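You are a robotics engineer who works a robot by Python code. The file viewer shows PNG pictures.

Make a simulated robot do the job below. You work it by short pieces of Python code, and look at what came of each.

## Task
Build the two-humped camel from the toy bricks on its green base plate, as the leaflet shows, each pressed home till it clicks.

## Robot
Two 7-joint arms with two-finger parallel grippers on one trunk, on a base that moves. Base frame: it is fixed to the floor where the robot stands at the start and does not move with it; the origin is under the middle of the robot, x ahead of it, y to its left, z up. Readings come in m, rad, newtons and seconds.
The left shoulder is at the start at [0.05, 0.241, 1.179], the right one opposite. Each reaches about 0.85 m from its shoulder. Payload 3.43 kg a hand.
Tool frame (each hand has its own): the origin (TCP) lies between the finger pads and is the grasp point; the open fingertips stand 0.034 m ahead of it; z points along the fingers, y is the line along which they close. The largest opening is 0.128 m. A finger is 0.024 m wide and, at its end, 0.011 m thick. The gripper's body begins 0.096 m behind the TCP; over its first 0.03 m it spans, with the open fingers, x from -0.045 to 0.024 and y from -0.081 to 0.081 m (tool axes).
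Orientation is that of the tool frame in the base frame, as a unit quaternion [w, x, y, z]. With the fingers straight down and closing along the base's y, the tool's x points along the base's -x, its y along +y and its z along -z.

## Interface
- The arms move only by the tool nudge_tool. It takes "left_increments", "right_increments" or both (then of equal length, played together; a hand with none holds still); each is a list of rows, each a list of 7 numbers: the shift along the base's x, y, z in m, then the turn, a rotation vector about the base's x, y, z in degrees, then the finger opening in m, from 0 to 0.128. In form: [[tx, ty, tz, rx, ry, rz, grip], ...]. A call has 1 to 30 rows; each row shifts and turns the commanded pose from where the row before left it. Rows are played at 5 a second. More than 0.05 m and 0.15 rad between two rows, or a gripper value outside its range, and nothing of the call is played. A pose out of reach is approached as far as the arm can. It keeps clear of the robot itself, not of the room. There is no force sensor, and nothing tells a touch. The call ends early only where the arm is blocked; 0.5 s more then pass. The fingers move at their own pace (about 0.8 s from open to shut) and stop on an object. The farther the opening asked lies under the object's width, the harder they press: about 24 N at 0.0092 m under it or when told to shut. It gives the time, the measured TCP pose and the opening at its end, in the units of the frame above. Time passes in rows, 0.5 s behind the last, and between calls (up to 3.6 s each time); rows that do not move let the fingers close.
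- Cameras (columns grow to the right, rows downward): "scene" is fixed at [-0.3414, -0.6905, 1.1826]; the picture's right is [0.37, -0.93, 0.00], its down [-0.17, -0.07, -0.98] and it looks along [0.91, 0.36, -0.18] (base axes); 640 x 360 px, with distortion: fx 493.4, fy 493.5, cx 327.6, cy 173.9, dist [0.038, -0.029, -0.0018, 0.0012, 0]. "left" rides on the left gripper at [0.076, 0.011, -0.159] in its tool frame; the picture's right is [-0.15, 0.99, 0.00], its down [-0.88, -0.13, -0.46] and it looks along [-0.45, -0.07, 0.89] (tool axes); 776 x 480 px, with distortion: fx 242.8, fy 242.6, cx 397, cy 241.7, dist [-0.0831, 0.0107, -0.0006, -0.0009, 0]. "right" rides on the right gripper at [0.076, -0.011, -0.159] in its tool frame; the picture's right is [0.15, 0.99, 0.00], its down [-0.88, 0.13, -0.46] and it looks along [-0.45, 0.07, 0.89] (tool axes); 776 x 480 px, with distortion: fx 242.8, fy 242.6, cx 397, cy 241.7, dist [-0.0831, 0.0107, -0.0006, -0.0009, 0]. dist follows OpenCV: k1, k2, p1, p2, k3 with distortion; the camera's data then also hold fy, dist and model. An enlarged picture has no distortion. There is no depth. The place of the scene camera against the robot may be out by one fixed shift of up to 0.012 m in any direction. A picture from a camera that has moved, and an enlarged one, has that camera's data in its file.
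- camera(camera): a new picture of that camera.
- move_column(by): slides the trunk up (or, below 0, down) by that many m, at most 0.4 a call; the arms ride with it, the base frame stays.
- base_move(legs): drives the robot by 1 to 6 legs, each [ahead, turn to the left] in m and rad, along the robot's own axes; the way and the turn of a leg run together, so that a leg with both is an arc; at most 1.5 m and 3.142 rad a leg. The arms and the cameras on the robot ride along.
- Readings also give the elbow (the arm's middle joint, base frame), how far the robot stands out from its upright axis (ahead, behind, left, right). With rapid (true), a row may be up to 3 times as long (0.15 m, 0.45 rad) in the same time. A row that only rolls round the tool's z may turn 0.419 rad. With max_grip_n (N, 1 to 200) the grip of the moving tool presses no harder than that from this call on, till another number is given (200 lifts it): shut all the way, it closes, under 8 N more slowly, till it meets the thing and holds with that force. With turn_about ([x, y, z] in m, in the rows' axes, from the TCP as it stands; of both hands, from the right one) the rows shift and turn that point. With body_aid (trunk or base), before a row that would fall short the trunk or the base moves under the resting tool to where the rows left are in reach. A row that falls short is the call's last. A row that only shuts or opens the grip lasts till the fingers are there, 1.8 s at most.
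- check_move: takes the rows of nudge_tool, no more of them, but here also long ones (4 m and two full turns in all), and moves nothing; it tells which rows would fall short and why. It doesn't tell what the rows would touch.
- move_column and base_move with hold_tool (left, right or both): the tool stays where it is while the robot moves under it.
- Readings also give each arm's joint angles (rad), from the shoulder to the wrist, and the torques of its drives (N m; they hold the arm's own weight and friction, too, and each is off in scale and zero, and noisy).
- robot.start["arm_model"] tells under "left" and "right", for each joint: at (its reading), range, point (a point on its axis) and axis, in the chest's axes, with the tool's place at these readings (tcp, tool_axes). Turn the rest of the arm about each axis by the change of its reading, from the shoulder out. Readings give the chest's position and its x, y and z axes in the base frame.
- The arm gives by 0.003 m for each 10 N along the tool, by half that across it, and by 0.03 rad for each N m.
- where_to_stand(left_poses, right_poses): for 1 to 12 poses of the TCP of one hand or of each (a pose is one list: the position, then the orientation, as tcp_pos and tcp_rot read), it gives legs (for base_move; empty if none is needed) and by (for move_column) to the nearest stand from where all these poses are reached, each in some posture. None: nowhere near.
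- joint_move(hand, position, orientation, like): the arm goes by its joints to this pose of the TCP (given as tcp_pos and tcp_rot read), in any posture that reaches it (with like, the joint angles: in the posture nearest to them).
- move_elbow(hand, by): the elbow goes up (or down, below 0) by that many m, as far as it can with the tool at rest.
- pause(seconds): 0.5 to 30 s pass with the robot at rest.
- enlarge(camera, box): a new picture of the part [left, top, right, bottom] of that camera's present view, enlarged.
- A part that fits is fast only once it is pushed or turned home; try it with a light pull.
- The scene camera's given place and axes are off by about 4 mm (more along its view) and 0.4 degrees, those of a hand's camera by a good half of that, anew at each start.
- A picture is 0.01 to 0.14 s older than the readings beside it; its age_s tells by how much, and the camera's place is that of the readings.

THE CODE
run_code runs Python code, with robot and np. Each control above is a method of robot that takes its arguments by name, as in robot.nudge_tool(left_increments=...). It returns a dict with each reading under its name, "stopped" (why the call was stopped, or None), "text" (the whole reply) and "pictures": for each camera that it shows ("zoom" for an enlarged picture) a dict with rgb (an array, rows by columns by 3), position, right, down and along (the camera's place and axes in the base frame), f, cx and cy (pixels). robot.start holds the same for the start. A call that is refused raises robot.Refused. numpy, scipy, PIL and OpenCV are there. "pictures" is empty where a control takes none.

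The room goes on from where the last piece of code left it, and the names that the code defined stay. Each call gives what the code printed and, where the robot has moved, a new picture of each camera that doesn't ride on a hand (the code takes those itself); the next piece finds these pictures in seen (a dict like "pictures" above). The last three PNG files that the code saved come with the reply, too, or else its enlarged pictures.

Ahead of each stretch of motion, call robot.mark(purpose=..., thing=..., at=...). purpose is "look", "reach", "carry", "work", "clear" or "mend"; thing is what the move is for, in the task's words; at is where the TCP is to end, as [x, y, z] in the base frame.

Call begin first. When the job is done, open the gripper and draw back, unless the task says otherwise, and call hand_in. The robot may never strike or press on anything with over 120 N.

Request:
begin()

```text
The code runs in /workdir/runs/start0.
time_s: 0.0
left_tcp_pos: [0.5984, 0.115, 1.1251]
left_tcp_rot: [0.0, -0.001, 1.0, 0.0]
left_width: 0.1281
left_joint angles: [1.902, 0.101, -1.606, 0.641, -1.37, 1.833, -2.58]
left_joint torques: [18.81, 0.94, 3.38, -1.38, -0.01, -0.01, 0.05]
left_elbow: [0.342, 0.2518, 1.2804]
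right_tcp_pos: [0.2936, -0.232, 1.1951]
right_tcp_rot: [0.0, -0.001, 1.0, 0.0]
right_width: 0.1281
right_joint angles: [-0.113, 2.351, 0.768, 2.053, -0.63, 1.609, -2.272]
right_joint torques: [5.21, 4.17, 3.49, -4.8, 0.03, 0.01, -0.01]
right_elbow: [0.0918, -0.4503, 1.4017]
trunk travel left (down, up): [-0.35, 0.051]
robot x, y, heading: [-0.0002, 0.0019, -0.001]
stands out: [0.646, 0.28, 0.315, 0.524]
chest position: [-0.0016, -0.0005, 1.1792]
chest axes: [[1.0, 0.0, 0.0], [0.0, 1.0, 0.0], [0.0, 0.0, 1.0]]
at 0 s; pictures: scene
```

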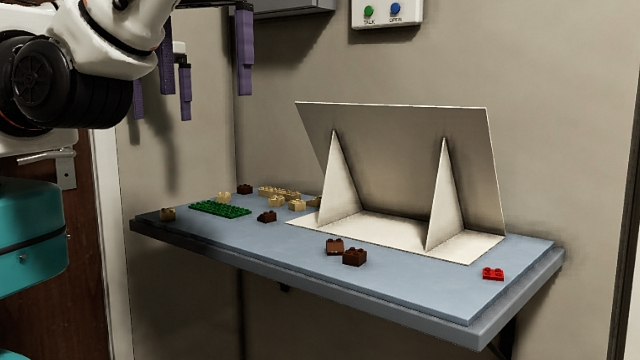

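```python
import numpy as np, cv2, json
from PIL import Image
print(robot.start.keys())
print(robot.start['arm_model'])
print(robot.start['pictures'].keys())
def save(p,name):
    Image.fromarray(p['rgb']).save(name)
L=robot.camera(camera='left'); R=robot.camera(camera='right')
print(L['text']); 
pl=L['pictures']['left']; pr=R['pictures']['right']
print({k:v for k,v in pl.items() if k!='rgb'})
print({k:v for k,v in robot.start['pictures']['scene'].items() if k!='rgb'})
save(pl,'l.png'); save(pr,'r.png')
z=robot.enlarge(camera='scene',box=[120,150,390,300])
save(z['pictures']['zoom'],'z.png')
print(z['text'])
```

```text
dict_keys(['stopped', 'text', 'time_s', 'left_tcp_pos', 'left_tcp_rot', 'left_width', 'left_joint angles', 'left_joint torques', 'left_elbow', 'right_tcp_pos', 'right_tcp_rot', 'right_width', 'right_joint angles', 'right_joint torques', 'right_elbow', 'trunk travel left (down, up)', 'robot x, y, heading', 'stands out', 'chest position', 'chest axes', 'pictures', 'arm_model'])
{'left': {'at': [1.90171, 0.10193, -1.60518, 0.64088, -1.36956, 1.8326, -2.57995], 'range': [[-1.15192, 2.96706], [-0.40143, 2.56563], [-2.56563, 2.56563], [0.03491, 2.51327], [-2.86234, 2.86234], [-2.00713, 2.00713], [-3.00197, 3.00197]], 'point': [[0.05, 0.1767, 0.0], [0.05, 0.2411, 0.0], [0.1375, 0.2506, 0.0301], [0.3438, 0.2528, 0.1002], [0.4319, 0.2207, 0.1289], [0.5988, 0.1161, 0.1818], [0.5989, 0.1161, 0.1268]], 'axis': [[0.0, -1.0, 0.0], [-0.3248, 0.0, 0.9458], [-0.9409, -0.1017, -0.3232], [0.3213, 0.0343, -0.9463], [-0.8184, 0.5129, -0.2593], [0.5311, 0.8473, -0.0002], [-0.0003, 0.0004, 1.0]], 'slides': [False, False, False, False, False, False, False], 'tcp': [0.5989, 0.116, -0.0542], 'tool_axes': [[-1.0, -0.0017, -0.0003], [-0.0017, 1.0, -0.0004], [0.0003, -0.0004, -1.0]]},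 'right': {'at': [-0.11414, 2.35009, 0.76882, 2.05268, -0.62919, 1.60954, -2.27242], 'range': [[-1.15192, 2.96706], [-0.40143, 2.56563], [-2.56563, 2.56563], [0.03491, 2.51327], [-2.86234, 2.86234], [-2.00713, 2.00713], [-3.00197, 3.00197]], 'point': [[0.05, -0.1768, 0.0], [0.05, -0.2412, 0.0], [0.0574, -0.3073, 0.0649], [0.0902, -0.4519, 0.2246], [0.1608, -0.3868, 0.2446], [0.2925, -0.2312, 0.2526], [0.2925, -0.2312, 0.1976]], 'axis': [[0.0, -1.0, 0.0], [-0.9935, 0.0, 0.1139], [0.0801, -0.7114, 0.6982], [-0.6325, 0.5051, 0.5872], [0.6455, 0.7627, 0.0392], [-0.7633, 0.6461, -0.0011], [0.0011, -0.0003, -1.0]], 'slides': [False, False, False, False, False, False, False], 'tcp': [0.2927, -0.2312, 0.0166], 'tool_axes': [[-1.0, 0.0009, -0.0011], [0.0009, 1.0, -0.0003], [0.0011, -0.0003, -1.0]]}}
dict_keys(['scene', 'right', 'left'])
taken
{'position': array([0.5221, 0.128 , 1.284 ]), 'right': array([ 0.145 ,  0.9895, -0.0012]), 'down': array([ 0.8812, -0.1286,  0.4548]), 'along': array([ 0.4499, -0.067 , -0.8906]), 'f': 242.8, 'cx': 397.0, 'cy': 241.7, 'fy': 242.6, 'dist': array([-0.0831,  0.0107, -0.0006, -0.0009,  0.    ]), 'model': 'radial', 'age_s': 0.104}
{'position': array([-0.3414, -0.6905,  1.1826]), 'right': array([ 0.37 , -0.929,  0.   ]), 'down': array([-0.1656, -0.066 , -0.984 ]), 'along': array([ 0.9142,  0.3641, -0.1783]), 'f': 493.4, 'cx': 327.6, 'cy': 173.9, 'fy': 493.5, 'dist': array([ 0.038 , -0.029 , -0.0018,  0.0012,  0.    ]), 'model': 'radial', 'age_s': 0.121}
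2.38 times; it has an f, cx and cy of its own
at 0 s; pictures: l.png, r.png, z.png
```

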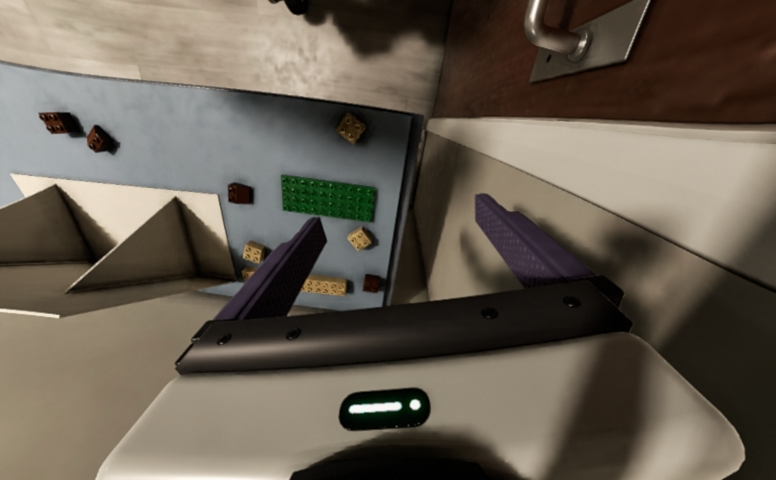

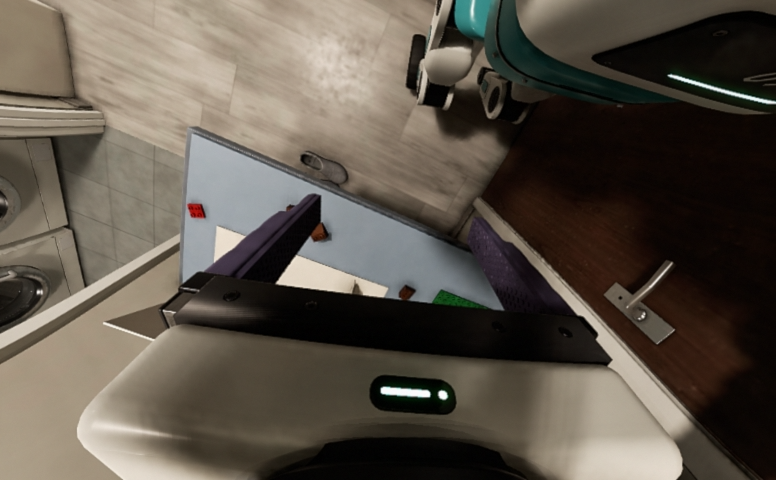

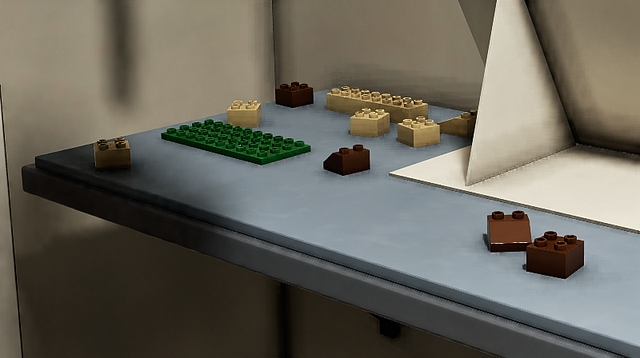

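```python
def ray(p,u,v):
    K=np.array([[p['f'],0,p['cx']],[0,p.get('fy',p['f']),p['cy']],[0,0,1.]])
    d=p.get('dist',None)
    if d is None: d=np.zeros(5)
    xy=cv2.undistortPointsIter(np.array([[[u,v]]],float),K,np.array(d,float),None,None,(3,100,1e-9))[0,0]
    r=xy[0]*np.array(p['right'])+xy[1]*np.array(p['down'])+np.array(p['along'])
    return np.array(p['position']),r/np.linalg.norm(r)
def onz(p,u,v,z):
    o,r=ray(p,u,v); return o+r*(z-o[2])/r[2]
def proj(p,X):
    X=np.atleast_2d(np.array(X,float))-np.array(p['position'])
    C=np.stack([X@np.array(p['right']),X@np.array(p['down']),X@np.array(p['along'])],1)
    K=np.array([[p['f'],0,p['cx']],[0,p.get('fy',p['f']),p['cy']],[0,0,1.]])
    d=p.get('dist',None)
    if d is None: d=np.zeros(5)
    return cv2.projectPoints(C,np.zeros(3),np.zeros(3),K,np.array(d,float))[0][:,0]
def tri(obs):
    A=np.zeros((3,3));b=np.zeros(3)
    rs=[ray(*o) for o in obs]
    for o,r in rs:
        M=np.eye(3)-np.outer(r,r);A+=M;b+=M@o
    X=np.linalg.solve(A,b)
    return X,[float(np.linalg.norm((np.eye(3)-np.outer(r,r))@(X-o))) for o,r in rs]
np.set_printoptions(precision=4,suppress=True)
ps=robot.start['pictures']['scene']
z1=robot.enlarge(camera='left',box=[210,90,440,320])['pictures']['zoom']; save(z1,'z1.png')
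z2=robot.enlarge(camera='scene',box=[270,80,540,290])['pictures']['zoom']; save(z2,'z2.png')
z3=robot.enlarge(camera='left',box=[0,90,260,340])['pictures']['zoom']; save(z3,'z3.png')
for zz in (z1,z2,z3): print({k:v for k,v in zz.items() if k!='rgb'},zz['rgb'].shape)
```

```text
{'position': array([0.5221, 0.128 , 1.284 ]), 'right': array([ 0.145 ,  0.9895, -0.0012]), 'down': array([ 0.8812, -0.1286,  0.4548]), 'along': array([ 0.4499, -0.067 , -0.8906]), 'f': 470.7, 'cx': 541.3, 'cy': 319.4, 'age_s': 0.104} (481, 776, 3)
{'position': array([-0.3414, -0.6905,  1.1826]), 'right': array([ 0.37 , -0.929,  0.   ]), 'down': array([-0.1656, -0.066 , -0.984 ]), 'along': array([ 0.9142,  0.3641, -0.1783]), 'f': 843.6, 'cx': 188.9, 'cy': 160.0, 'age_s': 0.121} (358, 640, 3)
{'position': array([0.5221, 0.128 , 1.284 ]), 'right': array([ 0.145 ,  0.9895, -0.0012]), 'down': array([ 0.8812, -0.1286,  0.4548]), 'along': array([ 0.4499, -0.067 , -0.8906]), 'f': 393.8, 'cx': 769.0, 'cy': 290.2, 'age_s': 0.104} (481, 776, 3)
at 0 s; pictures: z1.png, z2.png, z3.png
```

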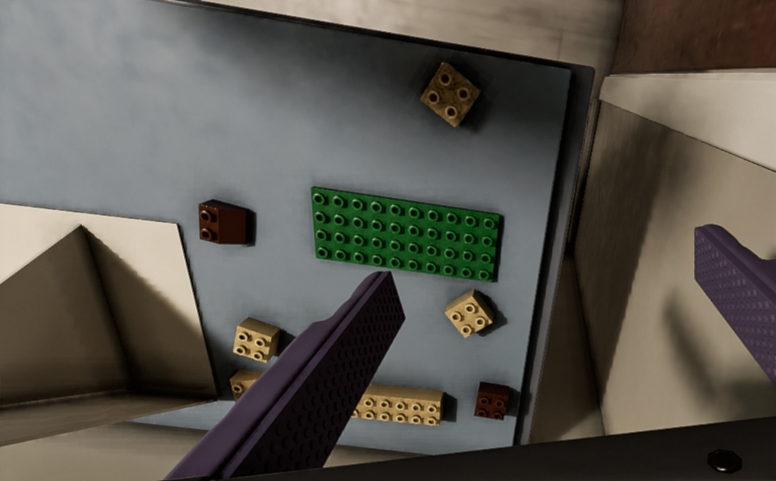

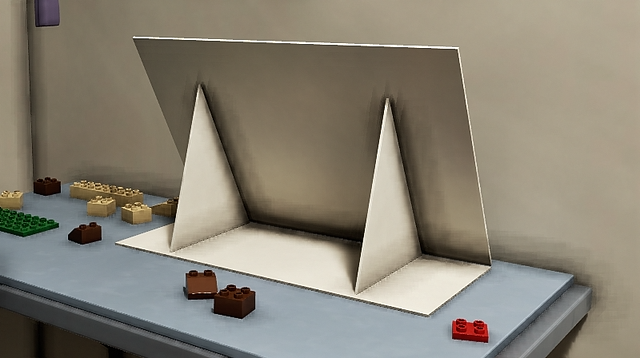

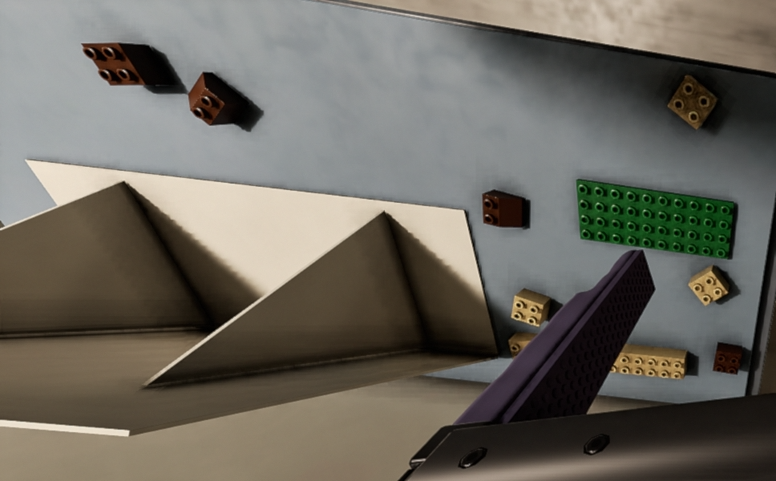

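```python
zs=z['pictures']['zoom']
print('base corner near-left', tri([(z2,116,243),(z3,465,210)]))
print('base corner near-right', tri([(z2,428,315),(z3,26,160)]))
print('board top left', tri([(z2,134,38),(z3,129,433)]))
print('tri L foot', tri([(z2,170,251),(z3,386,212)]))
print('tri R foot', tri([(z2,355,293),(z3,124,182)]))
print('tri L top', tri([(z2,199,83),(z3,144,386)]))
print('plate corner', tri([(zs,161,130),(z1,500,214)]))
print('plate corner', tri([(zs,261,156),(z1,312,187)]))
print('plate corner', tri([(zs,311,144),(z1,316,258)]))
```

```text
base corner near-left (array([ 0.592 , -0.2116,  0.8801]), [0.007854353806264817, 0.007854353806264702])
base corner near-right (array([ 0.4785, -0.6148,  0.8807]), [0.0043294584097599625, 0.0043294584097601525])
board top left (array([ 0.6323, -0.2262,  1.14  ]), [0.004572252077898154, 0.004572252077898438])
tri L foot (array([ 0.5808, -0.2928,  0.8817]), [0.006798771547371929, 0.006798771547371917])
tri R foot (array([ 0.512 , -0.5361,  0.882 ]), [0.00490690662156043, 0.00490690662156037])
tri L top (array([ 0.6372, -0.3118,  1.0848]), [0.0054608115581696644, 0.005460811558170067])
plate corner (array([0.6238, 0.0713, 0.8902]), [0.009294720413750188, 0.009294720413750145])
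plate corner (array([ 0.5788, -0.0796,  0.8875]), [0.008601569019865194, 0.008601569019865123])
plate corner (array([ 0.6392, -0.0995,  0.8861]), [0.008362495308075904, 0.008362495308075705])
at 0 s; pictures: none, as the robot has not moved
```

```python
a=np.array([0.271,0.9625,0]); n=np.array([0.9625,-0.271,0])
def sn(X): return np.array([X@n,X@a,X[2]])
zt=0.88
for nm,o in dict(bl=(z3,497,354),nl=(z3,465,210),nr=(z3,26,160),matNL=(z1,571,69),matFL=(z1,513,446),matF=(z1,135,422),matN=(z1,200,4)).items():
    X=onz(*o,zt); print(nm,X,sn(X))
for nm,o in dict(br=(z2,491,266),nl=(z2,116,243),nr=(z2,428,315),matFR=(z2,574,275),shelfFR=(z2,591,287),matNR=(ps,468,321),matNL=(ps,135,216)).items():
    X=onz(*o,zt); print(nm,X,sn(X))
for nm,o in dict(matNR=(pr,191,130),red=(pr,196,211),nr=(pr,216,226),nl=(pr,388,289)).items():
    X=onz(*o,zt); print(nm,X,sn(X))
X,e=tri([(z2,459,47),(pr,104,323)]);print('top right',X,sn(X),e)
X,e=tri([(z2,134,38),(z3,129,433)]);print('top left',X,sn(X),e)
# wall objects
for nm,uv in dict(ic_bl=(351,28),ic_br=(416,24),box_b=(320,9),box_l=(253,17),corner=(237,150)).items():
    o,r=ray(ps,*uv)
    for w in (0.85,0.88,0.91):
        X=o+r*(w-o@n)/(r@n); print(nm,w,sn(X))
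z4=robot.enlarge(camera='scene',box=[200,0,480,150])['pictures']['zoom']; save(z4,'z4.png')
z5=robot.enlarge(camera='right',box=[90,110,450,340])['pictures']['zoom']; save(z5,'z5.png')
```

```text
bl [ 0.7659 -0.2538  0.88  ] [ 0.806  -0.0367  0.88  ]
nl [ 0.5873 -0.2029  0.88  ] [ 0.6203 -0.0362  0.88  ]
nr [ 0.4774 -0.6077  0.88  ] [ 0.6241 -0.4555  0.88  ]
matNL [0.5186 0.1508 0.88  ] [0.4583 0.2857 0.88  ]
matFL [0.8788 0.0433 0.88  ] [0.8341 0.2798 0.88  ]
matF [ 0.7863 -0.3571  0.88  ] [ 0.8535 -0.1307  0.88  ]
matN [ 0.439  -0.1082  0.88  ] [0.4519 0.0148 0.88  ]
br [ 0.6867 -0.6673  0.88  ] [ 0.8418 -0.4562  0.88  ]
nl [ 0.611  -0.2089  0.88  ] [ 0.6447 -0.0354  0.88  ]
nr [ 0.4917 -0.6158  0.88  ] [ 0.6401 -0.4594  0.88  ]
matFR [ 0.6857 -0.7573  0.88  ] [ 0.8652 -0.5431  0.88  ]
shelfFR [ 0.6464 -0.7727  0.88  ] [ 0.8316 -0.5685  0.88  ]
matNR [ 0.2824 -0.6379  0.88  ] [ 0.4447 -0.5375  0.88  ]
matNL [0.5313 0.1403 0.88  ] [0.4734 0.279  0.88  ]
matNR [ 0.2798 -0.6273  0.88  ] [ 0.4393 -0.5279  0.88  ]
red [ 0.4478 -0.6518  0.88  ] [ 0.6076 -0.506   0.88  ]
nr [ 0.4783 -0.6114  0.88  ] [ 0.626  -0.4588  0.88  ]
nl [ 0.5908 -0.2101  0.88  ] [ 0.6256 -0.0421  0.88  ]
top right [ 0.5211 -0.6265  1.1401] [ 0.6713 -0.4618  1.1401] [0.005030161916345215, 0.005030161916345423]
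top left [ 0.6323 -0.2262  1.14  ] [ 0.6699 -0.0463  1.14  ] [0.004572252077898154, 0.004572252077898438]
ic_bl 0.85 [ 0.85   -0.067   1.3121]
ic_bl 0.88 [ 0.88   -0.0462  1.316 ]
ic_bl 0.91 [ 0.91   -0.0253  1.3199]
ic_br 0.85 [ 0.85   -0.2364  1.3088]
ic_br 0.88 [ 0.88   -0.2206  1.3126]
ic_br 0.91 [ 0.91   -0.2049  1.3165]
box_b 0.85 [0.85   0.0256 1.3626]
box_b 0.88 [0.88   0.0493 1.368 ]
box_b 0.91 [0.91   0.073  1.3735]
box_l 0.85 [0.85   0.2581 1.3618]
box_l 0.88 [0.88   0.2888 1.3673]
box_l 0.91 [0.91   0.3195 1.3727]
corner 0.85 [0.85   0.3406 0.991 ]
corner 0.88 [0.88   0.3739 0.9852]
corner 0.91 [0.91   0.4071 0.9794]
at 0 s; pictures: z4.png, z5.png
```

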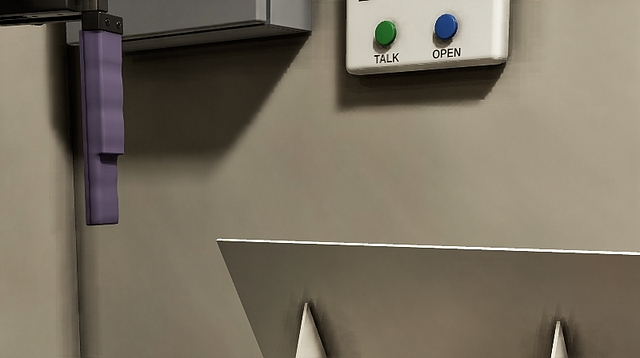

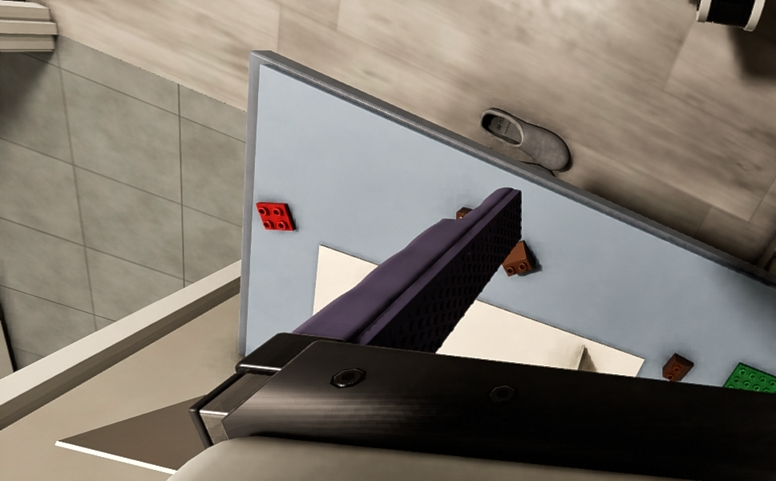

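```python
for nm,o in dict(frameL=(pl,427,122,0),doorL=(pl,433,110,0),doorL2=(pl,455,5,0),frameR=(pr,474,205,0),doorR=(pr,482,192,0),doorR2=(pr,525,120,0),slip1=(pr,301,156,0.03),slip2=(pr,347,180,0.03),wheel1=(pr,412,90,0.08),wheel2=(pr,445,110,0.08),wheel3=(pr,520,122,0.08),base1=(pr,0,362,0.0),base2=(pr,178,245,0.0),wash=(pr,103,130,0),wash2=(pr,75,225,0)).items():
    X=onz(*o); print(nm,X,sn(X))
X,e=tri([(pl,582,45),(pr,637,312)]);print('handle base',X,sn(X),e)
X,e=tri([(pl,533,30),(pr,620,298)]);print('handle ?',X,sn(X),e)
X,e=tri([(ps,66,160),(pr,637,312)]);print('handle base',X,sn(X),e)
X,e=tri([(ps,17,161),(pr,669,265)]);print('handle tip',X,sn(X),e)
z6=robot.enlarge(camera='right',box=[380,0,776,250])['pictures']['zoom']; save(z6,'z6.png')
z7=robot.enlarge(camera='scene',box=[220,170,340,230])['pictures']['zoom']; save(z7,'z7.png')
z8=robot.enlarge(camera='scene',box=[0,0,330,360])['pictures']['zoom']; save(z8,'z8.png')
```

```text
frameL [0.5498 0.269  0.    ] [0.4563 0.4079 0.    ]
doorL [0.5008 0.3026 0.    ] [0.4   0.427 0.   ]
doorL2 [0.1022 0.4352 0.    ] [-0.0196  0.4466  0.    ]
frameR [0.6006 0.27   0.    ] [0.5049 0.4226 0.    ]
doorR [0.5175 0.2943 0.    ] [0.4184 0.4235 0.    ]
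doorR2 [0.1101 0.4103 0.    ] [-0.0052  0.4248  0.    ]
slip1 [ 0.4599 -0.7213  0.03  ] [ 0.6381 -0.5696  0.03  ]
slip2 [ 0.5553 -0.4701  0.03  ] [ 0.6619 -0.302   0.03  ]
wheel1 [ 0.0824 -0.1932  0.08  ] [ 0.1317 -0.1636  0.08  ]
wheel2 [ 0.1414 -0.0253  0.08  ] [0.1429 0.014  0.08  ]
wheel3 [0.1297 0.35   0.08  ] [0.03  0.372 0.08 ]
base1 [ 2.9718 -4.1444  0.    ] [ 3.9835 -3.1836  0.    ]
base2 [ 1.1478 -1.607   0.    ] [ 1.5402 -1.2357  0.    ]
wash [ 0.4449 -1.8919  0.    ] [ 0.9409 -1.7003  0.    ]
wash2 [ 1.1048 -2.3786  0.    ] [ 1.708 -1.99   0.   ]
handle base [0.4796 0.3075 1.0141] [0.3783 0.426  1.0141] [0.005324293132699091, 0.005324293132698906]
handle ? [0.4604 0.2673 0.9961] [0.3707 0.3821 0.9961] [0.006071948158531334, 0.006071948158531562]
handle base [0.4833 0.2929 1.0127] [0.3858 0.4129 1.0127] [0.0066294336610789786, 0.006629433661079114]
handle tip [0.3602 0.2749 1.0259] [0.2722 0.3621 1.0259] [1.6331382343761452e-05, 1.6331382343795943e-05]
at 0 s; pictures: z6.png, z7.png, z8.png
```

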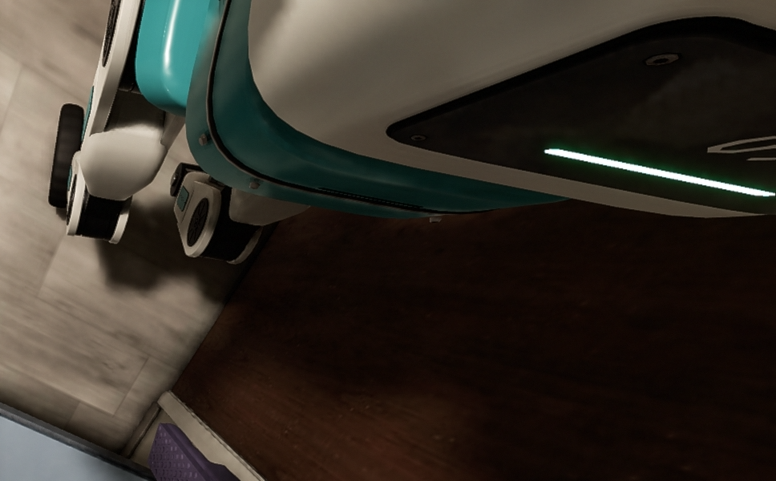

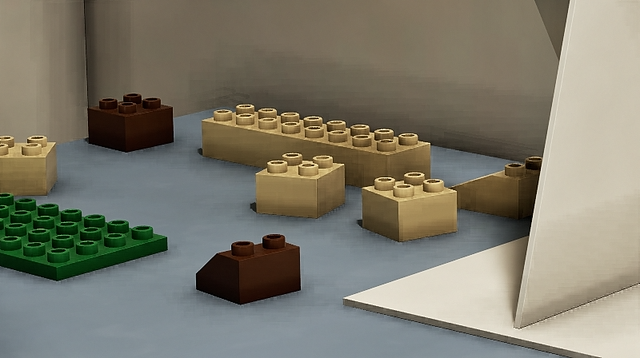

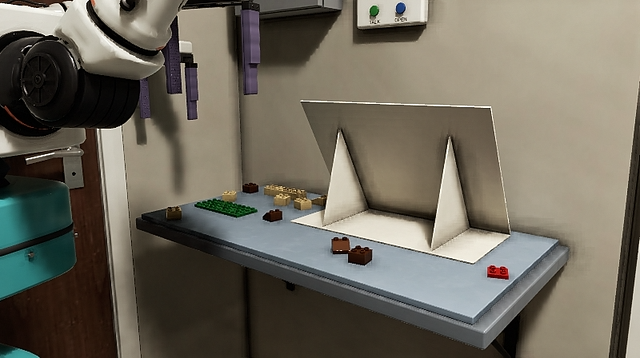

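```python
zp=robot.enlarge(camera='left',box=[265,158,395,238])['pictures']['zoom']; save(zp,'zp.png')
zq=robot.enlarge(camera='left',box=[225,215,395,310])['pictures']['zoom']; save(zq,'zq.png')
zr=robot.enlarge(camera='scene',box=[300,220,520,300])['pictures']['zoom']; save(zr,'zr.png')
print(zp['f'],zq['f'])
for nm,o in dict(T1=(z1,449,93),T2=(z1,468,317),B1=(z1,492,407),long_end=(z1,424,413),T4=(z1,252,344),S1=(z1,208,222),S2=(z3,203,106),B2=(z3,110,65)).items():
    X=onz(*o,0.9); print(nm,X,sn(X))
for y in (-0.1,-0.13,-0.16):
    o,r=ray(ps,68,240); print(o+r*(y-o[1])/r[1])
for zz in (0.95,1.0,1.05,1.1):
    print(onz(z6,420,216,zz),onz(z6,195,165,zz))
```

```text
1400.5 1055.4
T1 [0.5213 0.059  0.9   ] [0.4857 0.1981 0.9   ]
T2 [0.704  0.0332 0.9   ] [0.6686 0.2227 0.9   ]
B1 [0.8074 0.0353 0.9   ] [0.7676 0.2528 0.9   ]
long_end [ 0.8049 -0.0348  0.9   ] [0.7841 0.1846 0.9   ]
T4 [ 0.7025 -0.1743  0.9   ] [0.7234 0.0226 0.9   ]
S1 [ 0.5865 -0.1612  0.9   ] [0.6082 0.0037 0.9   ]
S2 [ 0.4626 -0.3701  0.9   ] [ 0.5456 -0.2309  0.9   ]
B2 [ 0.4229 -0.4234  0.9   ] [ 0.5218 -0.2929  0.9   ]
[ 0.1491 -0.1     0.9652]
[ 0.1242 -0.13    0.9762]
[ 0.0992 -0.16    0.9872]
[0.1342 0.0857 0.95  ] [ 0.1279 -0.1198  0.95  ]
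[0.1444 0.0452 1.    ] [ 0.1389 -0.1349  1.    ]
[0.1547 0.0048 1.05  ] [ 0.1499 -0.1499  1.05  ]
[ 0.1649 -0.0357  1.1   ] [ 0.1609 -0.165   1.1   ]
at 0 s; pictures: zp.png, zq.png, zr.png
```

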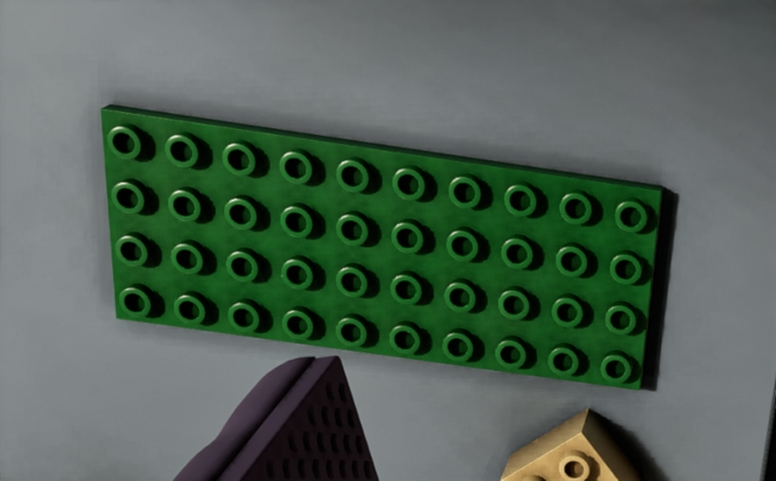

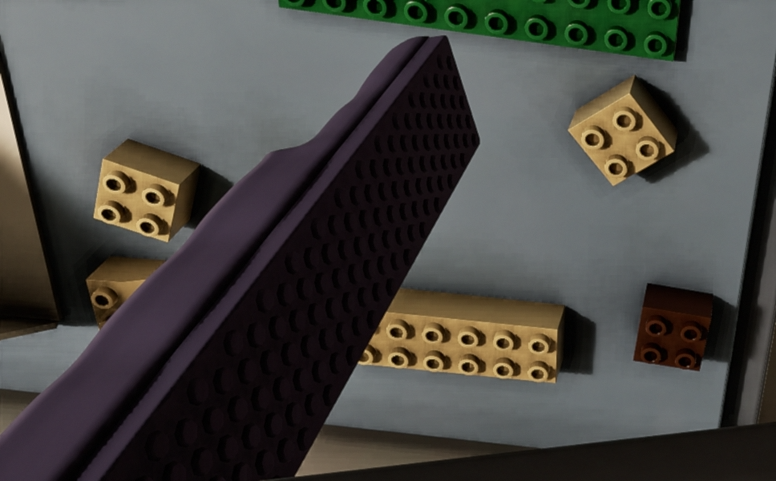

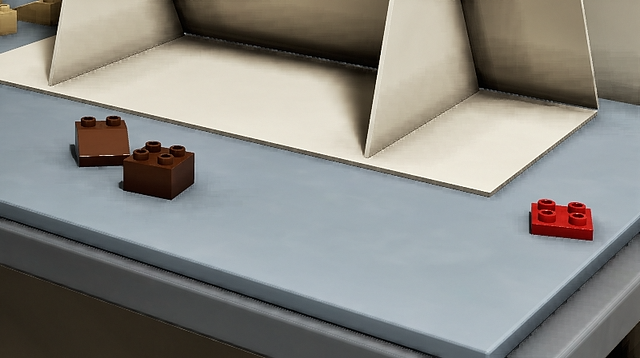

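```python
from scipy.optimize import least_squares
from scipy.spatial.transform import Rotation as Ro
obs=[((0,0),(124,142)),((9,0),(632,216)),((0,3),(134,301)),((9,3),(616,368)),((4,0),(352,175)),((4,3),(351,331)),((5,1),(407,237)),((7,2),(513,304))]
def res(x):
    r=[]
    for (i,j),uv in obs:
        u=np.array([np.sin(x[3]),np.cos(x[3]),0]);v=np.array([np.cos(x[3]),-np.sin(x[3]),0])
        X=x[:3]+0.016*((i-4.5)*u+(j-1.5)*v)
        r+=list(proj(zp,X)[0]-uv)
    return r
s=least_squares(res,[0.63,0,0.89,0.27]);print(s.x,np.degrees(s.x[3]),np.abs(s.fun).max(),sn(s.x[:3]))
AM=robot.start['arm_model']
def fk(hand,q):
    m=AM[hand]; R=np.eye(3); t=np.zeros(3); pts=[];axs=[]
    for i in range(7):
        p=np.array(m['point'][i]);ax=np.array(m['axis'][i]);ax=ax/np.linalg.norm(ax)
        pts.append(R@p+t);axs.append(R@ax)
        Ri=Ro.from_rotvec(ax*(q[i]-m['at'][i])).as_matrix()
        t=t+R@(p-Ri@p);R=R@Ri
    return R@np.array(m['tcp'])+t,R@np.array(m['tool_axes']).T,np.array(pts),np.array(axs)
for h in ('left','right'):
    p,R_,pts,axs=fk(h,robot.start[h+'_joint angles']);print(p,pts[3],np.linalg.norm(pts[3]-pts[1]),np.linalg.norm(pts[5]-pts[3]),np.linalg.norm(p-pts[5]))
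    q=np.array(robot.start[h+'_joint angles']);q[3]=0.035;pts=fk(h,q)[2];print('max',np.linalg.norm(pts[5]-pts[1]))
    q[3]=2.5;pts=fk(h,q)[2];print('min',np.linalg.norm(pts[5]-pts[1]))
def W(nn,aa,z): return nn*n+aa*a+np.array([0,0,z])
def Rdown(yaw_deg):
    # tool x direction, angle from n toward a
    t=np.radians(yaw_deg);x=np.cos(t)*n+np.sin(t)*a;x/=np.linalg.norm(x);zz=np.array([0,0,-1.]);return np.stack([x,np.cross(zz,x),zz],1)
def quat(R): 
    q=Ro.from_matrix(R).as_quat();return [q[3],q[0],q[1],q[2]]
def rotm(q): return Ro.from_quat([q[1],q[2],q[3],q[0]]).as_matrix()
def pose(p,R): return [float(v) for v in list(p)+quat(R)]
r=robot.where_to_stand(left_poses=[pose(W(.785,.0,.92),Rdown(-90)),pose(W(.77,.25,.92),Rdown(-90)),pose(W(.486,.2,.92),Rdown(-90))],right_poses=[pose(W(.72,-.33,1.19),Rdown(0)),pose(W(.6,.16,1.0),Rdown(-90)),pose(W(.6,-.5,.92),Rdown(-90))])
print(r['text'])
r=robot.check_move(left_increments=[[-0.15,-0.05,0,0,0,0,0.06]]);print(r)
```

```text
[ 0.6273 -0.0092  0.8851  0.2943] 16.860517735127825 0.9368150355796843 [0.6063 0.1612 0.8851]
[ 0.5988  0.1158 -0.0542] [0.3438 0.2525 0.1003] 0.31063703690338823 0.3006167820824025 0.2360000423726424
max 0.6105528014715598
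min 0.23042858556512155
[ 0.2928 -0.2313  0.0166] [ 0.09   -0.4517  0.2248] 0.3105731614413583 0.3006954940763998 0.2360000847398743
max 0.6105614760606666
min 0.23054725037662155
legs: [[0.0, -0.588], [0.2704, 0.0], [0.0, 0.588]]
by: 0.0
{'stopped': None, 'text': 'every row is in reach', 'every row is in reach': '', 'pictures': {}}
at 0 s; pictures: scene
```

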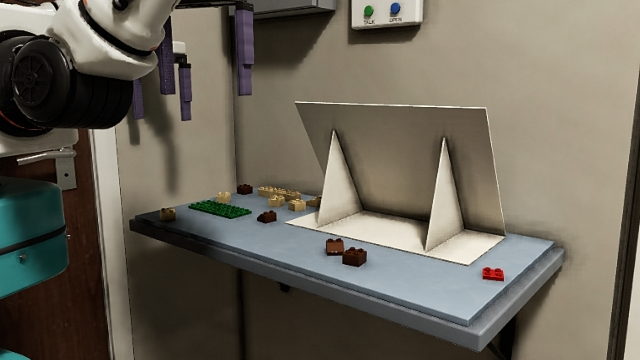

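```python
def Rz(t): return Ro.from_rotvec([0,0,t]).as_matrix()
YN=np.arctan2(n[1],n[0])
def stand(n0,a0,th,z=1.179): return W(n0,a0,z),Rz(YN+np.radians(th))
def fkw(hand,q,ch):
    p,R,pts,axs=fk(hand,q);c,Rc=ch
    return c+Rc@p,Rc@R,pts@Rc.T+c,axs@Rc.T
def jac(p,pts,axs): return np.vstack([np.cross(axs,p-pts).T,axs.T])
def ik(hand,q,ch,pt,Rt,it=100):
    q=np.array(q,float);rg=np.array(AM[hand]['range'])
    for k in range(it):
        p,R,pts,axs=fkw(hand,q,ch)
        e=np.r_[pt-p,Ro.from_matrix(Rt@R.T).as_rotvec()*0.3]
        if np.linalg.norm(e)<1e-5: break
        J=jac(p,pts,axs);J[3:]*=0.3
        dq=J.T@np.linalg.solve(J@J.T+1e-4*np.eye(6),e)
        dq*=min(1,0.2/np.abs(dq).max())
        q=np.clip(q+dq,rg[:,0],rg[:,1])
    return q,np.linalg.norm(e)
def margin(hand,q):
    rg=np.array(AM[hand]['range']);return np.minimum(q-rg[:,0],rg[:,1]-q)
rng=np.random.default_rng(0)
def sols(hand,ch,pt,Rt,N=40):
    rg=np.array(AM[hand]['range']);out=[]
    for k in range(N):
        q,e=ik(hand,rng.uniform(rg[:,0],rg[:,1]),ch,pt,Rt,60)
        if e<1e-3: out.append(q)
    return out
ch=stand(0.22,-0.08,5)
for nm,pt in dict(T1=W(.486,.2,.915),plate=W(.606,.16,.93),plateHi=W(.606,.2,1.06),B1=W(.77,.25,.915),head=W(.785,0,.915)).items():
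    S=sols('left',ch,pt,Rdown(-90),30)
    E=sorted([(sn(fkw('left',q,ch)[2][3]).round(2).tolist(),q.round(2).tolist()) for q in S],key=lambda x:x[0][1])
    print(nm,len(S))
    for e in E[::max(1,len(E)//5)]: print('   ',e)
```

```text
T1 11
    ([0.33, 0.42, 1.03], [0.5, 0.98, -0.5, 2.46, -1.85, 2.01, -0.54])
    ([0.33, 0.43, 1.03], [0.51, 0.99, -0.52, 2.46, -1.85, 1.99, -0.54])
    ([0.36, 0.44, 1.28], [2.35, 1.03, -2.57, 2.46, 1.59, -1.11, 2.71])
    ([0.33, 0.45, 1.08], [0.71, 1.12, -0.75, 2.46, -1.78, 1.83, -0.5])
    ([0.35, 0.45, 1.24], [2.13, 1.15, -2.31, 2.46, -1.6, 1.27, -0.43])
    ([0.35, 0.46, 1.22], [-1.15, 1.95, 0.99, 2.46, 1.52, -1.34, 2.71])
plate 15
    ([0.44, 0.34, 1.34], [-0.85, 2.57, 0.61, 2.02, 1.99, -0.91, 2.49])
    ([0.44, 0.34, 1.34], [-0.85, 2.57, 0.61, 2.02, 1.99, -0.91, 2.49])
    ([0.44, 0.36, 1.32], [2.22, 0.65, -2.43, 2.02, -1.24, 1.0, -0.61])
    ([0.43, 0.37, 1.05], [0.93, 0.72, -0.83, 2.02, -1.9, 2.01, -0.61])
    ([0.44, 0.4, 1.25], [1.92, 0.83, -2.04, 2.02, 1.7, -1.29, 2.61])
plateHi 13
    ([0.36, 0.34, 1.41], [-0.44, 2.57, 0.47, 1.94, 2.37, -1.13, 2.13])
    ([0.36, 0.34, 1.41], [-0.44, 2.57, 0.47, 1.94, 2.37, -1.13, 2.13])
    ([0.36, 0.34, 1.41], [-0.44, 2.57, 0.47, 1.94, -0.77, 1.13, -1.01])
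    ([0.36, 0.34, 1.41], [-0.44, 2.57, 0.47, 1.94, -0.77, 1.13, -1.01])
    ([0.37, 0.36, 1.39], [2.64, 0.66, -2.57, 1.94, -0.87, 1.21, -0.93])
    ([0.44, 0.41, 1.17], [1.47, 0.89, -1.05, 1.94, -1.47, 2.01, -0.6])
    ([0.41, 0.42, 1.25], [1.98, 0.96, -1.69, 1.94, -1.27, 1.69, -0.67])
B1 14
    ([0.53, 0.08, 1.08], [1.18, -0.4, 0.93, 1.18, -1.04, -1.85, 0.9])
    ([0.54, 0.1, 1.27], [1.91, -0.36, 2.35, 1.18, -2.17, -1.14, 0.92])
    ([0.54, 0.12, 1.29], [2.0, -0.26, 2.57, 1.18, 0.74, 1.04, -2.13])
    ([0.52, 0.12, 1.04], [1.03, -0.25, 0.56, 1.18, 2.47, 2.01, -2.09])
    ([0.49, 0.32, 1.07], [1.1, 0.5, -0.74, 1.18, 0.93, -1.9, 1.88])
    ([0.5, 0.34, 1.24], [1.84, 0.57, -2.19, 1.18, 1.98, -1.24, 1.96])
    ([0.49, 0.36, 1.19], [1.63, 0.65, -1.77, 1.18, -1.46, 1.43, -1.13])
head 8
    ([0.52, 0.09, 1.04], [1.03, -0.3, -0.26, 0.94, 0.09, -2.0, 1.91])
    ([0.54, 0.13, 1.27], [1.93, -0.15, -2.57, 0.94, 2.59, -1.1, 2.11])
    ([0.53, 0.13, 1.05], [1.09, -0.16, -0.54, 0.94, -2.7, 1.96, -1.07])
    ([0.54, 0.14, 1.27], [1.92, -0.14, -2.53, 0.94, -0.59, 1.11, -1.01])
    ([0.55, 0.17, 1.24], [1.79, -0.0, -2.16, 0.94, 2.12, -1.25, 2.27])
    ([0.56, 0.18, 1.23], [1.76, 0.01, -2.1, 0.94, -1.09, 1.28, -0.85])
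    ([0.56, 0.19, 1.19], [1.61, 0.07, -1.77, 0.94, -1.42, 1.44, -0.8])
    ([0.56, 0.2, 1.18], [1.57, 0.08, -1.67, 0.94, -1.51, 1.48, -0.79])
at 0 s; pictures: none, as the robot has not moved
```

```python
import pickle,os
ang=np.radians(16.9); n=np.array([np.cos(ang),-np.sin(ang),0]); a=np.array([np.sin(ang),np.cos(ang),0]); YN=-ang
ST={'r':robot.start}
def upd(r):
    if 'left_tcp_pos' in r: ST['r']=r
    return r
def tcp(hand='left'):
    r=ST['r'];return np.array(r[hand+'_tcp_pos'],float),rotm(r[hand+'_tcp_rot'])
def chest():
    r=ST['r'];return np.array(r['chest position'],float),np.array(r['chest axes'],float).T
def show(hand='left'):
    r=ST['r'];p,R=tcp(hand)
    print('t',r['time_s'],'stopped',r['stopped'],'tcp(n,a,z)',sn(p),'x',sn(R[:,0]),'z',sn(R[:,2]),'w',r[hand+'_width'],'elbow',sn(np.array(r[hand+'_elbow'])),'q',r[hand+'_joint angles'])
def simrows(rows,hand='left',q=None,ch=None,p=None,R=None,verbose=True):
    ch=ch or chest(); q=np.array(ST['r'][hand+'_joint angles']) if q is None else q
    if p is None: p,R=tcp(hand)
    p=p.copy();amax=-1;mm=np.ones(7)*9;emax=0
    for r in rows:
        p=p+np.array(r[:3]);R=Ro.from_rotvec(np.radians(r[3:6])).as_matrix()@R
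        q,e=ik(hand,q,ch,p,R,30);el=sn(fkw(hand,q,ch)[2][3]);amax=max(amax,el[1]);mm=np.minimum(mm,margin(hand,q));emax=max(emax,e)
    if verbose: print('sim end q',q.round(2),'elbow',el.round(3),'max a',round(amax,3),'margins',mm.round(2),'err',round(emax,4))
    return q,p,R
N=25
s_=np.linspace(0,1,N+1); sm=s_*s_*(3-2*s_)
w=np.ones(N);w[0]=w[-1]=0.5;w/=w.sum()
d=np.array([0.49,0.04,1.21])-tcp()[0]
rows=[[*(d*(sm[i+1]-sm[i])).tolist(),0,0,195*w[i],0.128] for i in range(N)]
simrows(rows)
print(robot.check_move(left_increments=rows)['text'])
goal=W(0.2,-0.22,0); hd=np.arctan2(goal[1],goal[0]); print(goal,hd,np.linalg.norm(goal),YN+np.radians(-15)-hd)
```

```text
sim end q [ 2.2   0.12 -1.74  1.01 -0.99  1.83  1.18] elbow [0.213 0.334 1.359] max a 0.35 margins [0.77 0.5  0.83 0.59 1.49 0.15 0.49] err 0.0
every row is in reach
[ 0.1274 -0.2686  0.    ] -1.1279419102614734 0.2973213749463701 0.5711818788752823
at 0 s; pictures: scene
```

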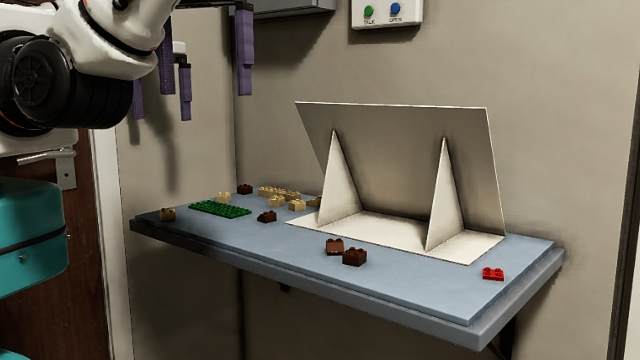

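```python
d=np.array([0.50,0.02,1.21])-tcp()[0]
rows=[[*(d*(sm[i+1]-sm[i])).tolist(),0,0,195*w[i],0.128] for i in range(N)]
simrows(rows)
robot.mark(purpose='look',thing='leaflet',at=[0.50,0.02,1.21])
r=upd(robot.nudge_tool(left_increments=rows)); print(r['text']); show()
p1=robot.camera(camera='left')['pictures']['left']; save(p1,'l.png')
```

```text
sim end q [ 2.17  0.03 -1.72  0.88 -1.02  1.85  1.15] elbow [0.226 0.309 1.353] max a 0.341 margins [0.79 0.43 0.84 0.59 1.49 0.14 0.49] err 0.0
time_s: 5.5
left_tcp_pos: [0.4985, 0.0213, 1.2091]
left_tcp_rot: [0.001, 0.991, 0.131, 0.002]
left_width: 0.1281
left_joint angles: [2.164, 0.045, -1.705, 0.909, -1.031, 1.848, 1.162]
left_joint torques: [15.8, 2.92, 4.09, -2.78, -0.03, -0.03, 0.0]
left_elbow: [0.3071, 0.2357, 1.3526]
right_tcp_pos: [0.2936, -0.2318, 1.1952]
right_tcp_rot: [0.0, -0.001, 1.0, 0.0]
right_width: 0.1281
right_joint angles: [-0.115, 2.349, 0.768, 2.058, -0.632, 1.606, -2.271]
right_joint torques: [5.2, 4.26, 3.59, -4.78, 0.03, 0.01, -0.02]
right_elbow: [0.0919, -0.4499, 1.4024]
left joints allow a turn about the tool's z of: [4.189, -1.92]
trunk travel left (down, up): [-0.35, 0.051]
robot x, y, heading: [-0.0002, 0.0019, -0.001]
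stands out: [0.598, 0.28, 0.303, 0.524]
chest position: [-0.0005, 0.0003, 1.1808]
chest axes: [[1.0, 0.0, 0.0], [0.0, 1.0, -0.0002], [0.0, 0.0002, 1.0]]
t 5.5 stopped None tcp(n,a,z) [0.4708 0.1653 1.2091] x [0.8484 0.5293 0.0037] z [ 0.0045 -0.0002 -1.    ] w 0.1281 elbow [0.2253 0.3148 1.3526] q [2.164, 0.045, -1.705, 0.909, -1.031, 1.848, 1.162]
at 6 s; pictures: scene, l.png
```

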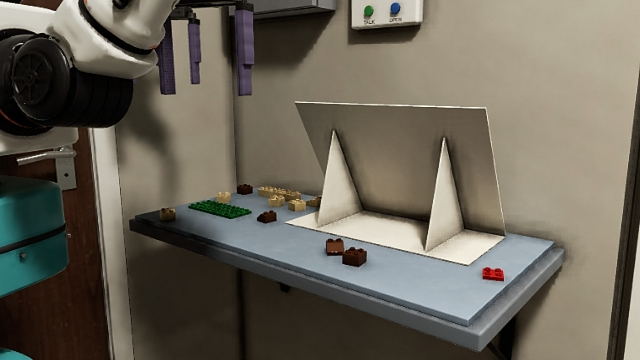

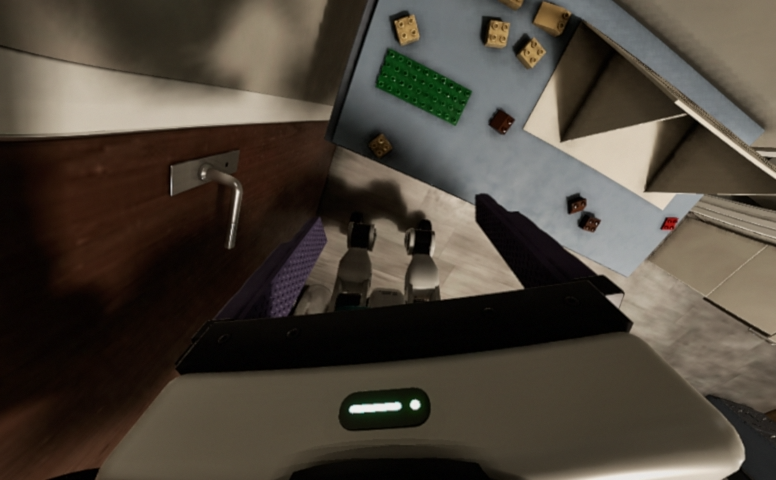

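```python
def zoom(box,name=None,cam='left'):
    p=robot.enlarge(camera=cam,box=[int(round(v)) for v in box])['pictures']['zoom']
    p['tcp']=tcp('left' if cam=='scene' else cam)
    if name: save(p,name)
    return p
zp['tcp']=(np.array(robot.start['left_tcp_pos']),rotm(robot.start['left_tcp_rot']))
zpb=zoom([355,40,495,130],'a.png')
zb2=zoom([440,0,640,140],'b.png')
zb3=zoom([540,170,700,260],'c.png')
zsc=zoom([165,170,275,232],None,'scene')
```

```text
at 6 s; pictures: a.png, b.png, c.png
```

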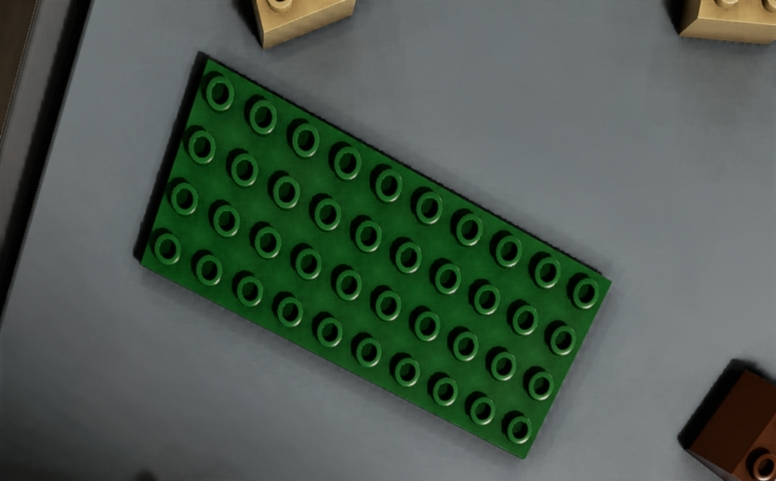

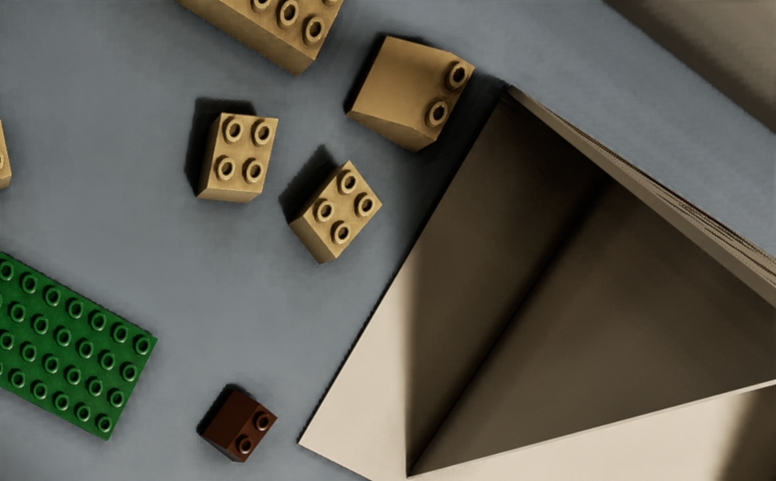

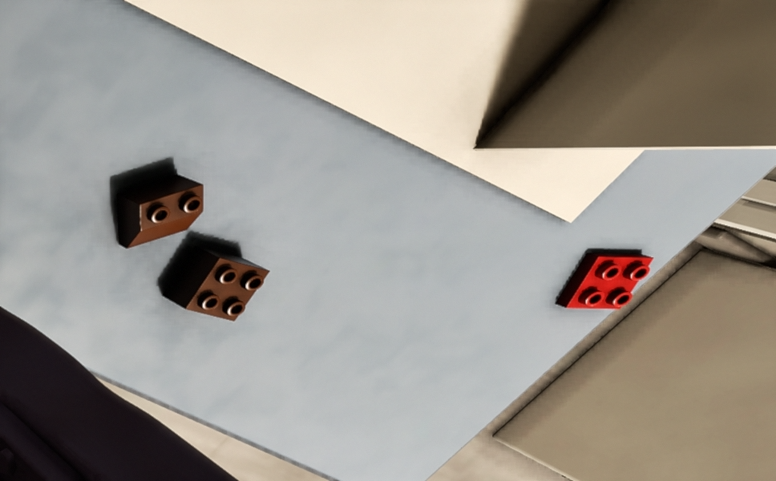

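```python
obs2=[((9,3),(220,93)),((0,3),(586,294)),((9,0),(167,247)),((0,0),(519,429)),((5,3),(388,185)),((5,0),(329,331)),((4,1),(387,305))]
def fitplate(p,obs):
    def res(x):
        r=[]
        for (i,j),uv in obs:
            u=np.array([np.sin(x[3]),np.cos(x[3]),0]);v=np.array([np.cos(x[3]),-np.sin(x[3]),0])
            r+=list(proj(p,x[:3]+0.016*((i-4.5)*u+(j-1.5)*v))[0]-uv)
        return r
    s=least_squares(res,[0.63,0,0.89,0.27]);print(s.x,np.degrees(s.x[3]),np.abs(s.fun).max(),sn(s.x[:3]));return s.x
fitplate(zp,obs);fitplate(zpb,obs2)
zt=0.875
for nm,o in dict(bl=(zb2,509,85),nl=(zb2,298,442),matF=(zb2,603,0),matF2=(zb2,775,133),matFR=(p1,763,141),matNR=(p1,628,276),matNL=(p1,336,144),nr=(zb3,571,222)).items():
    print(nm,sn(onz(*o,zt)))
X,e=tri([(p1,677,101),(z3,129,433)]);print('top left',sn(X),e)
X,e=tri([(p1,231,248),(pr,669,265)]);print('handle tip',sn(X),e)
X,e=tri([(p1,206,173),(pl,582,45)]);print('handle base',sn(X),e)
for uv in [(360,212),(422,218)]: print(onz(p1,*uv,0.1))
zb4=zoom([560,0,776,160],'a.png')
zb5=zoom([290,170,480,320],'b.png')
```

```text
[ 0.6273 -0.0092  0.8851  0.2943] 16.860517735127825 0.9368150355796843 [0.6029 0.1736 0.8851]
[ 0.6337 -0.0109  0.8859  0.2994] 17.153365945772833 0.7580415475121072 [0.6095 0.1738 0.8859]
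bl [ 0.8233 -0.0239  0.875 ]
nl [ 0.6292 -0.0275  0.875 ]
matF [ 0.8688 -0.0448  0.875 ]
matF2 [ 0.8686 -0.1792  0.875 ]
matFR [ 0.8538 -0.5394  0.875 ]
matNR [ 0.4631 -0.5167  0.875 ]
matNL [0.4581 0.288  0.875 ]
nr [ 0.6391 -0.4485  0.875 ]
top left [ 0.6709 -0.0326  1.135 ] [0.0005184415333867371, 0.0005184415333868762]
handle tip [0.2627 0.3753 1.0243] [0.0031076088705006637, 0.003107608870500678]
handle base [0.3534 0.4559 0.9834] [0.00020355050961485237, 0.0002035505096147899]
[0.0939 0.1814 0.1   ]
[ 0.0976 -0.1651  0.1   ]
at 6 s; pictures: a.png, b.png
```

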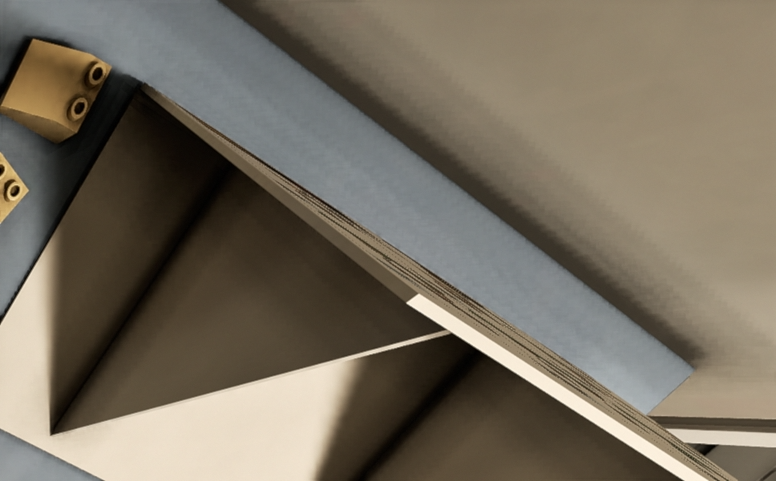

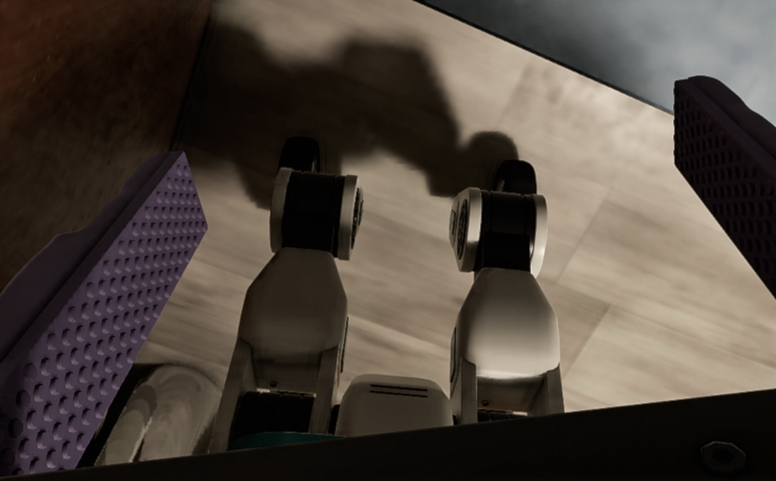

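```python
robot.mark(purpose='look',thing='leaflet',at=W(0.688,-0.33,1.21).tolist())
r=upd(robot.base_move(legs=[[0,-1.128],[0.297,0],[0,0.571]])); print(r['text']); show(); show('right')
print(sn(chest()[0]),np.degrees(r['robot x, y, heading'][2]-YN))
p2=robot.camera(camera='left')['pictures']['left']; save(p2,'l.png')
p2r=robot.camera(camera='right')['pictures']['right']; save(p2r,'r.png')
```

```text
time_s: 12.3
left_tcp_pos: [0.5652, -0.5062, 1.209]
left_tcp_rot: [0.002, 0.99, -0.141, 0.0]
left_width: 0.1281
left_joint angles: [2.164, 0.045, -1.703, 0.909, -1.033, 1.848, 1.159]
left_joint torques: [15.35, 2.12, 3.86, -2.79, -0.04, 0.0, 0.03]
left_elbow: [0.514, -0.2267, 1.3518]
right_tcp_pos: [0.2567, -0.616, 1.1959]
right_tcp_rot: [0.001, 0.269, 0.963, 0.001]
right_width: 0.1281
right_joint angles: [-0.115, 2.349, 0.768, 2.058, -0.632, 1.606, -2.271]
right_joint torques: [4.76, 4.63, 3.57, -5.02, 0.05, 0.0, -0.02]
right_elbow: [-0.0297, -0.6984, 1.4062]
trunk travel left (down, up): [-0.352, 0.049]
robot x, y, heading: [0.1273, -0.2648, -0.54]
stands out: [0.598, 0.28, 0.303, 0.524]
chest position: [0.1256, -0.2663, 1.1804]
chest axes: [[0.8561, -0.5168, -0.0001], [0.5168, 0.8561, -0.0002], [0.0002, 0.0001, 1.0]]
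t 12.3 stopped None tcp(n,a,z) [ 0.6879 -0.32    1.209 ] x [0.9999 0.012  0.0006] z [ 0.0006 -0.004  -1.    ] w 0.1281 elbow [ 0.5577 -0.0675  1.3518] q [2.164, 0.045, -1.703, 0.909, -1.033, 1.848, 1.159]
t 12.3 stopped None tcp(n,a,z) [ 0.4247 -0.5148  1.1959] x [-0.969   0.2472 -0.0014] z [ 0.002  0.002 -1.   ] w 0.1281 elbow [ 0.1746 -0.6769  1.4062] q [-0.115, 2.349, 0.768, 2.058, -0.632, 1.606, -2.271]
[ 0.1976 -0.2183  1.1804] -14.039720937064459
at 12 s; pictures: scene, l.png, r.png
```

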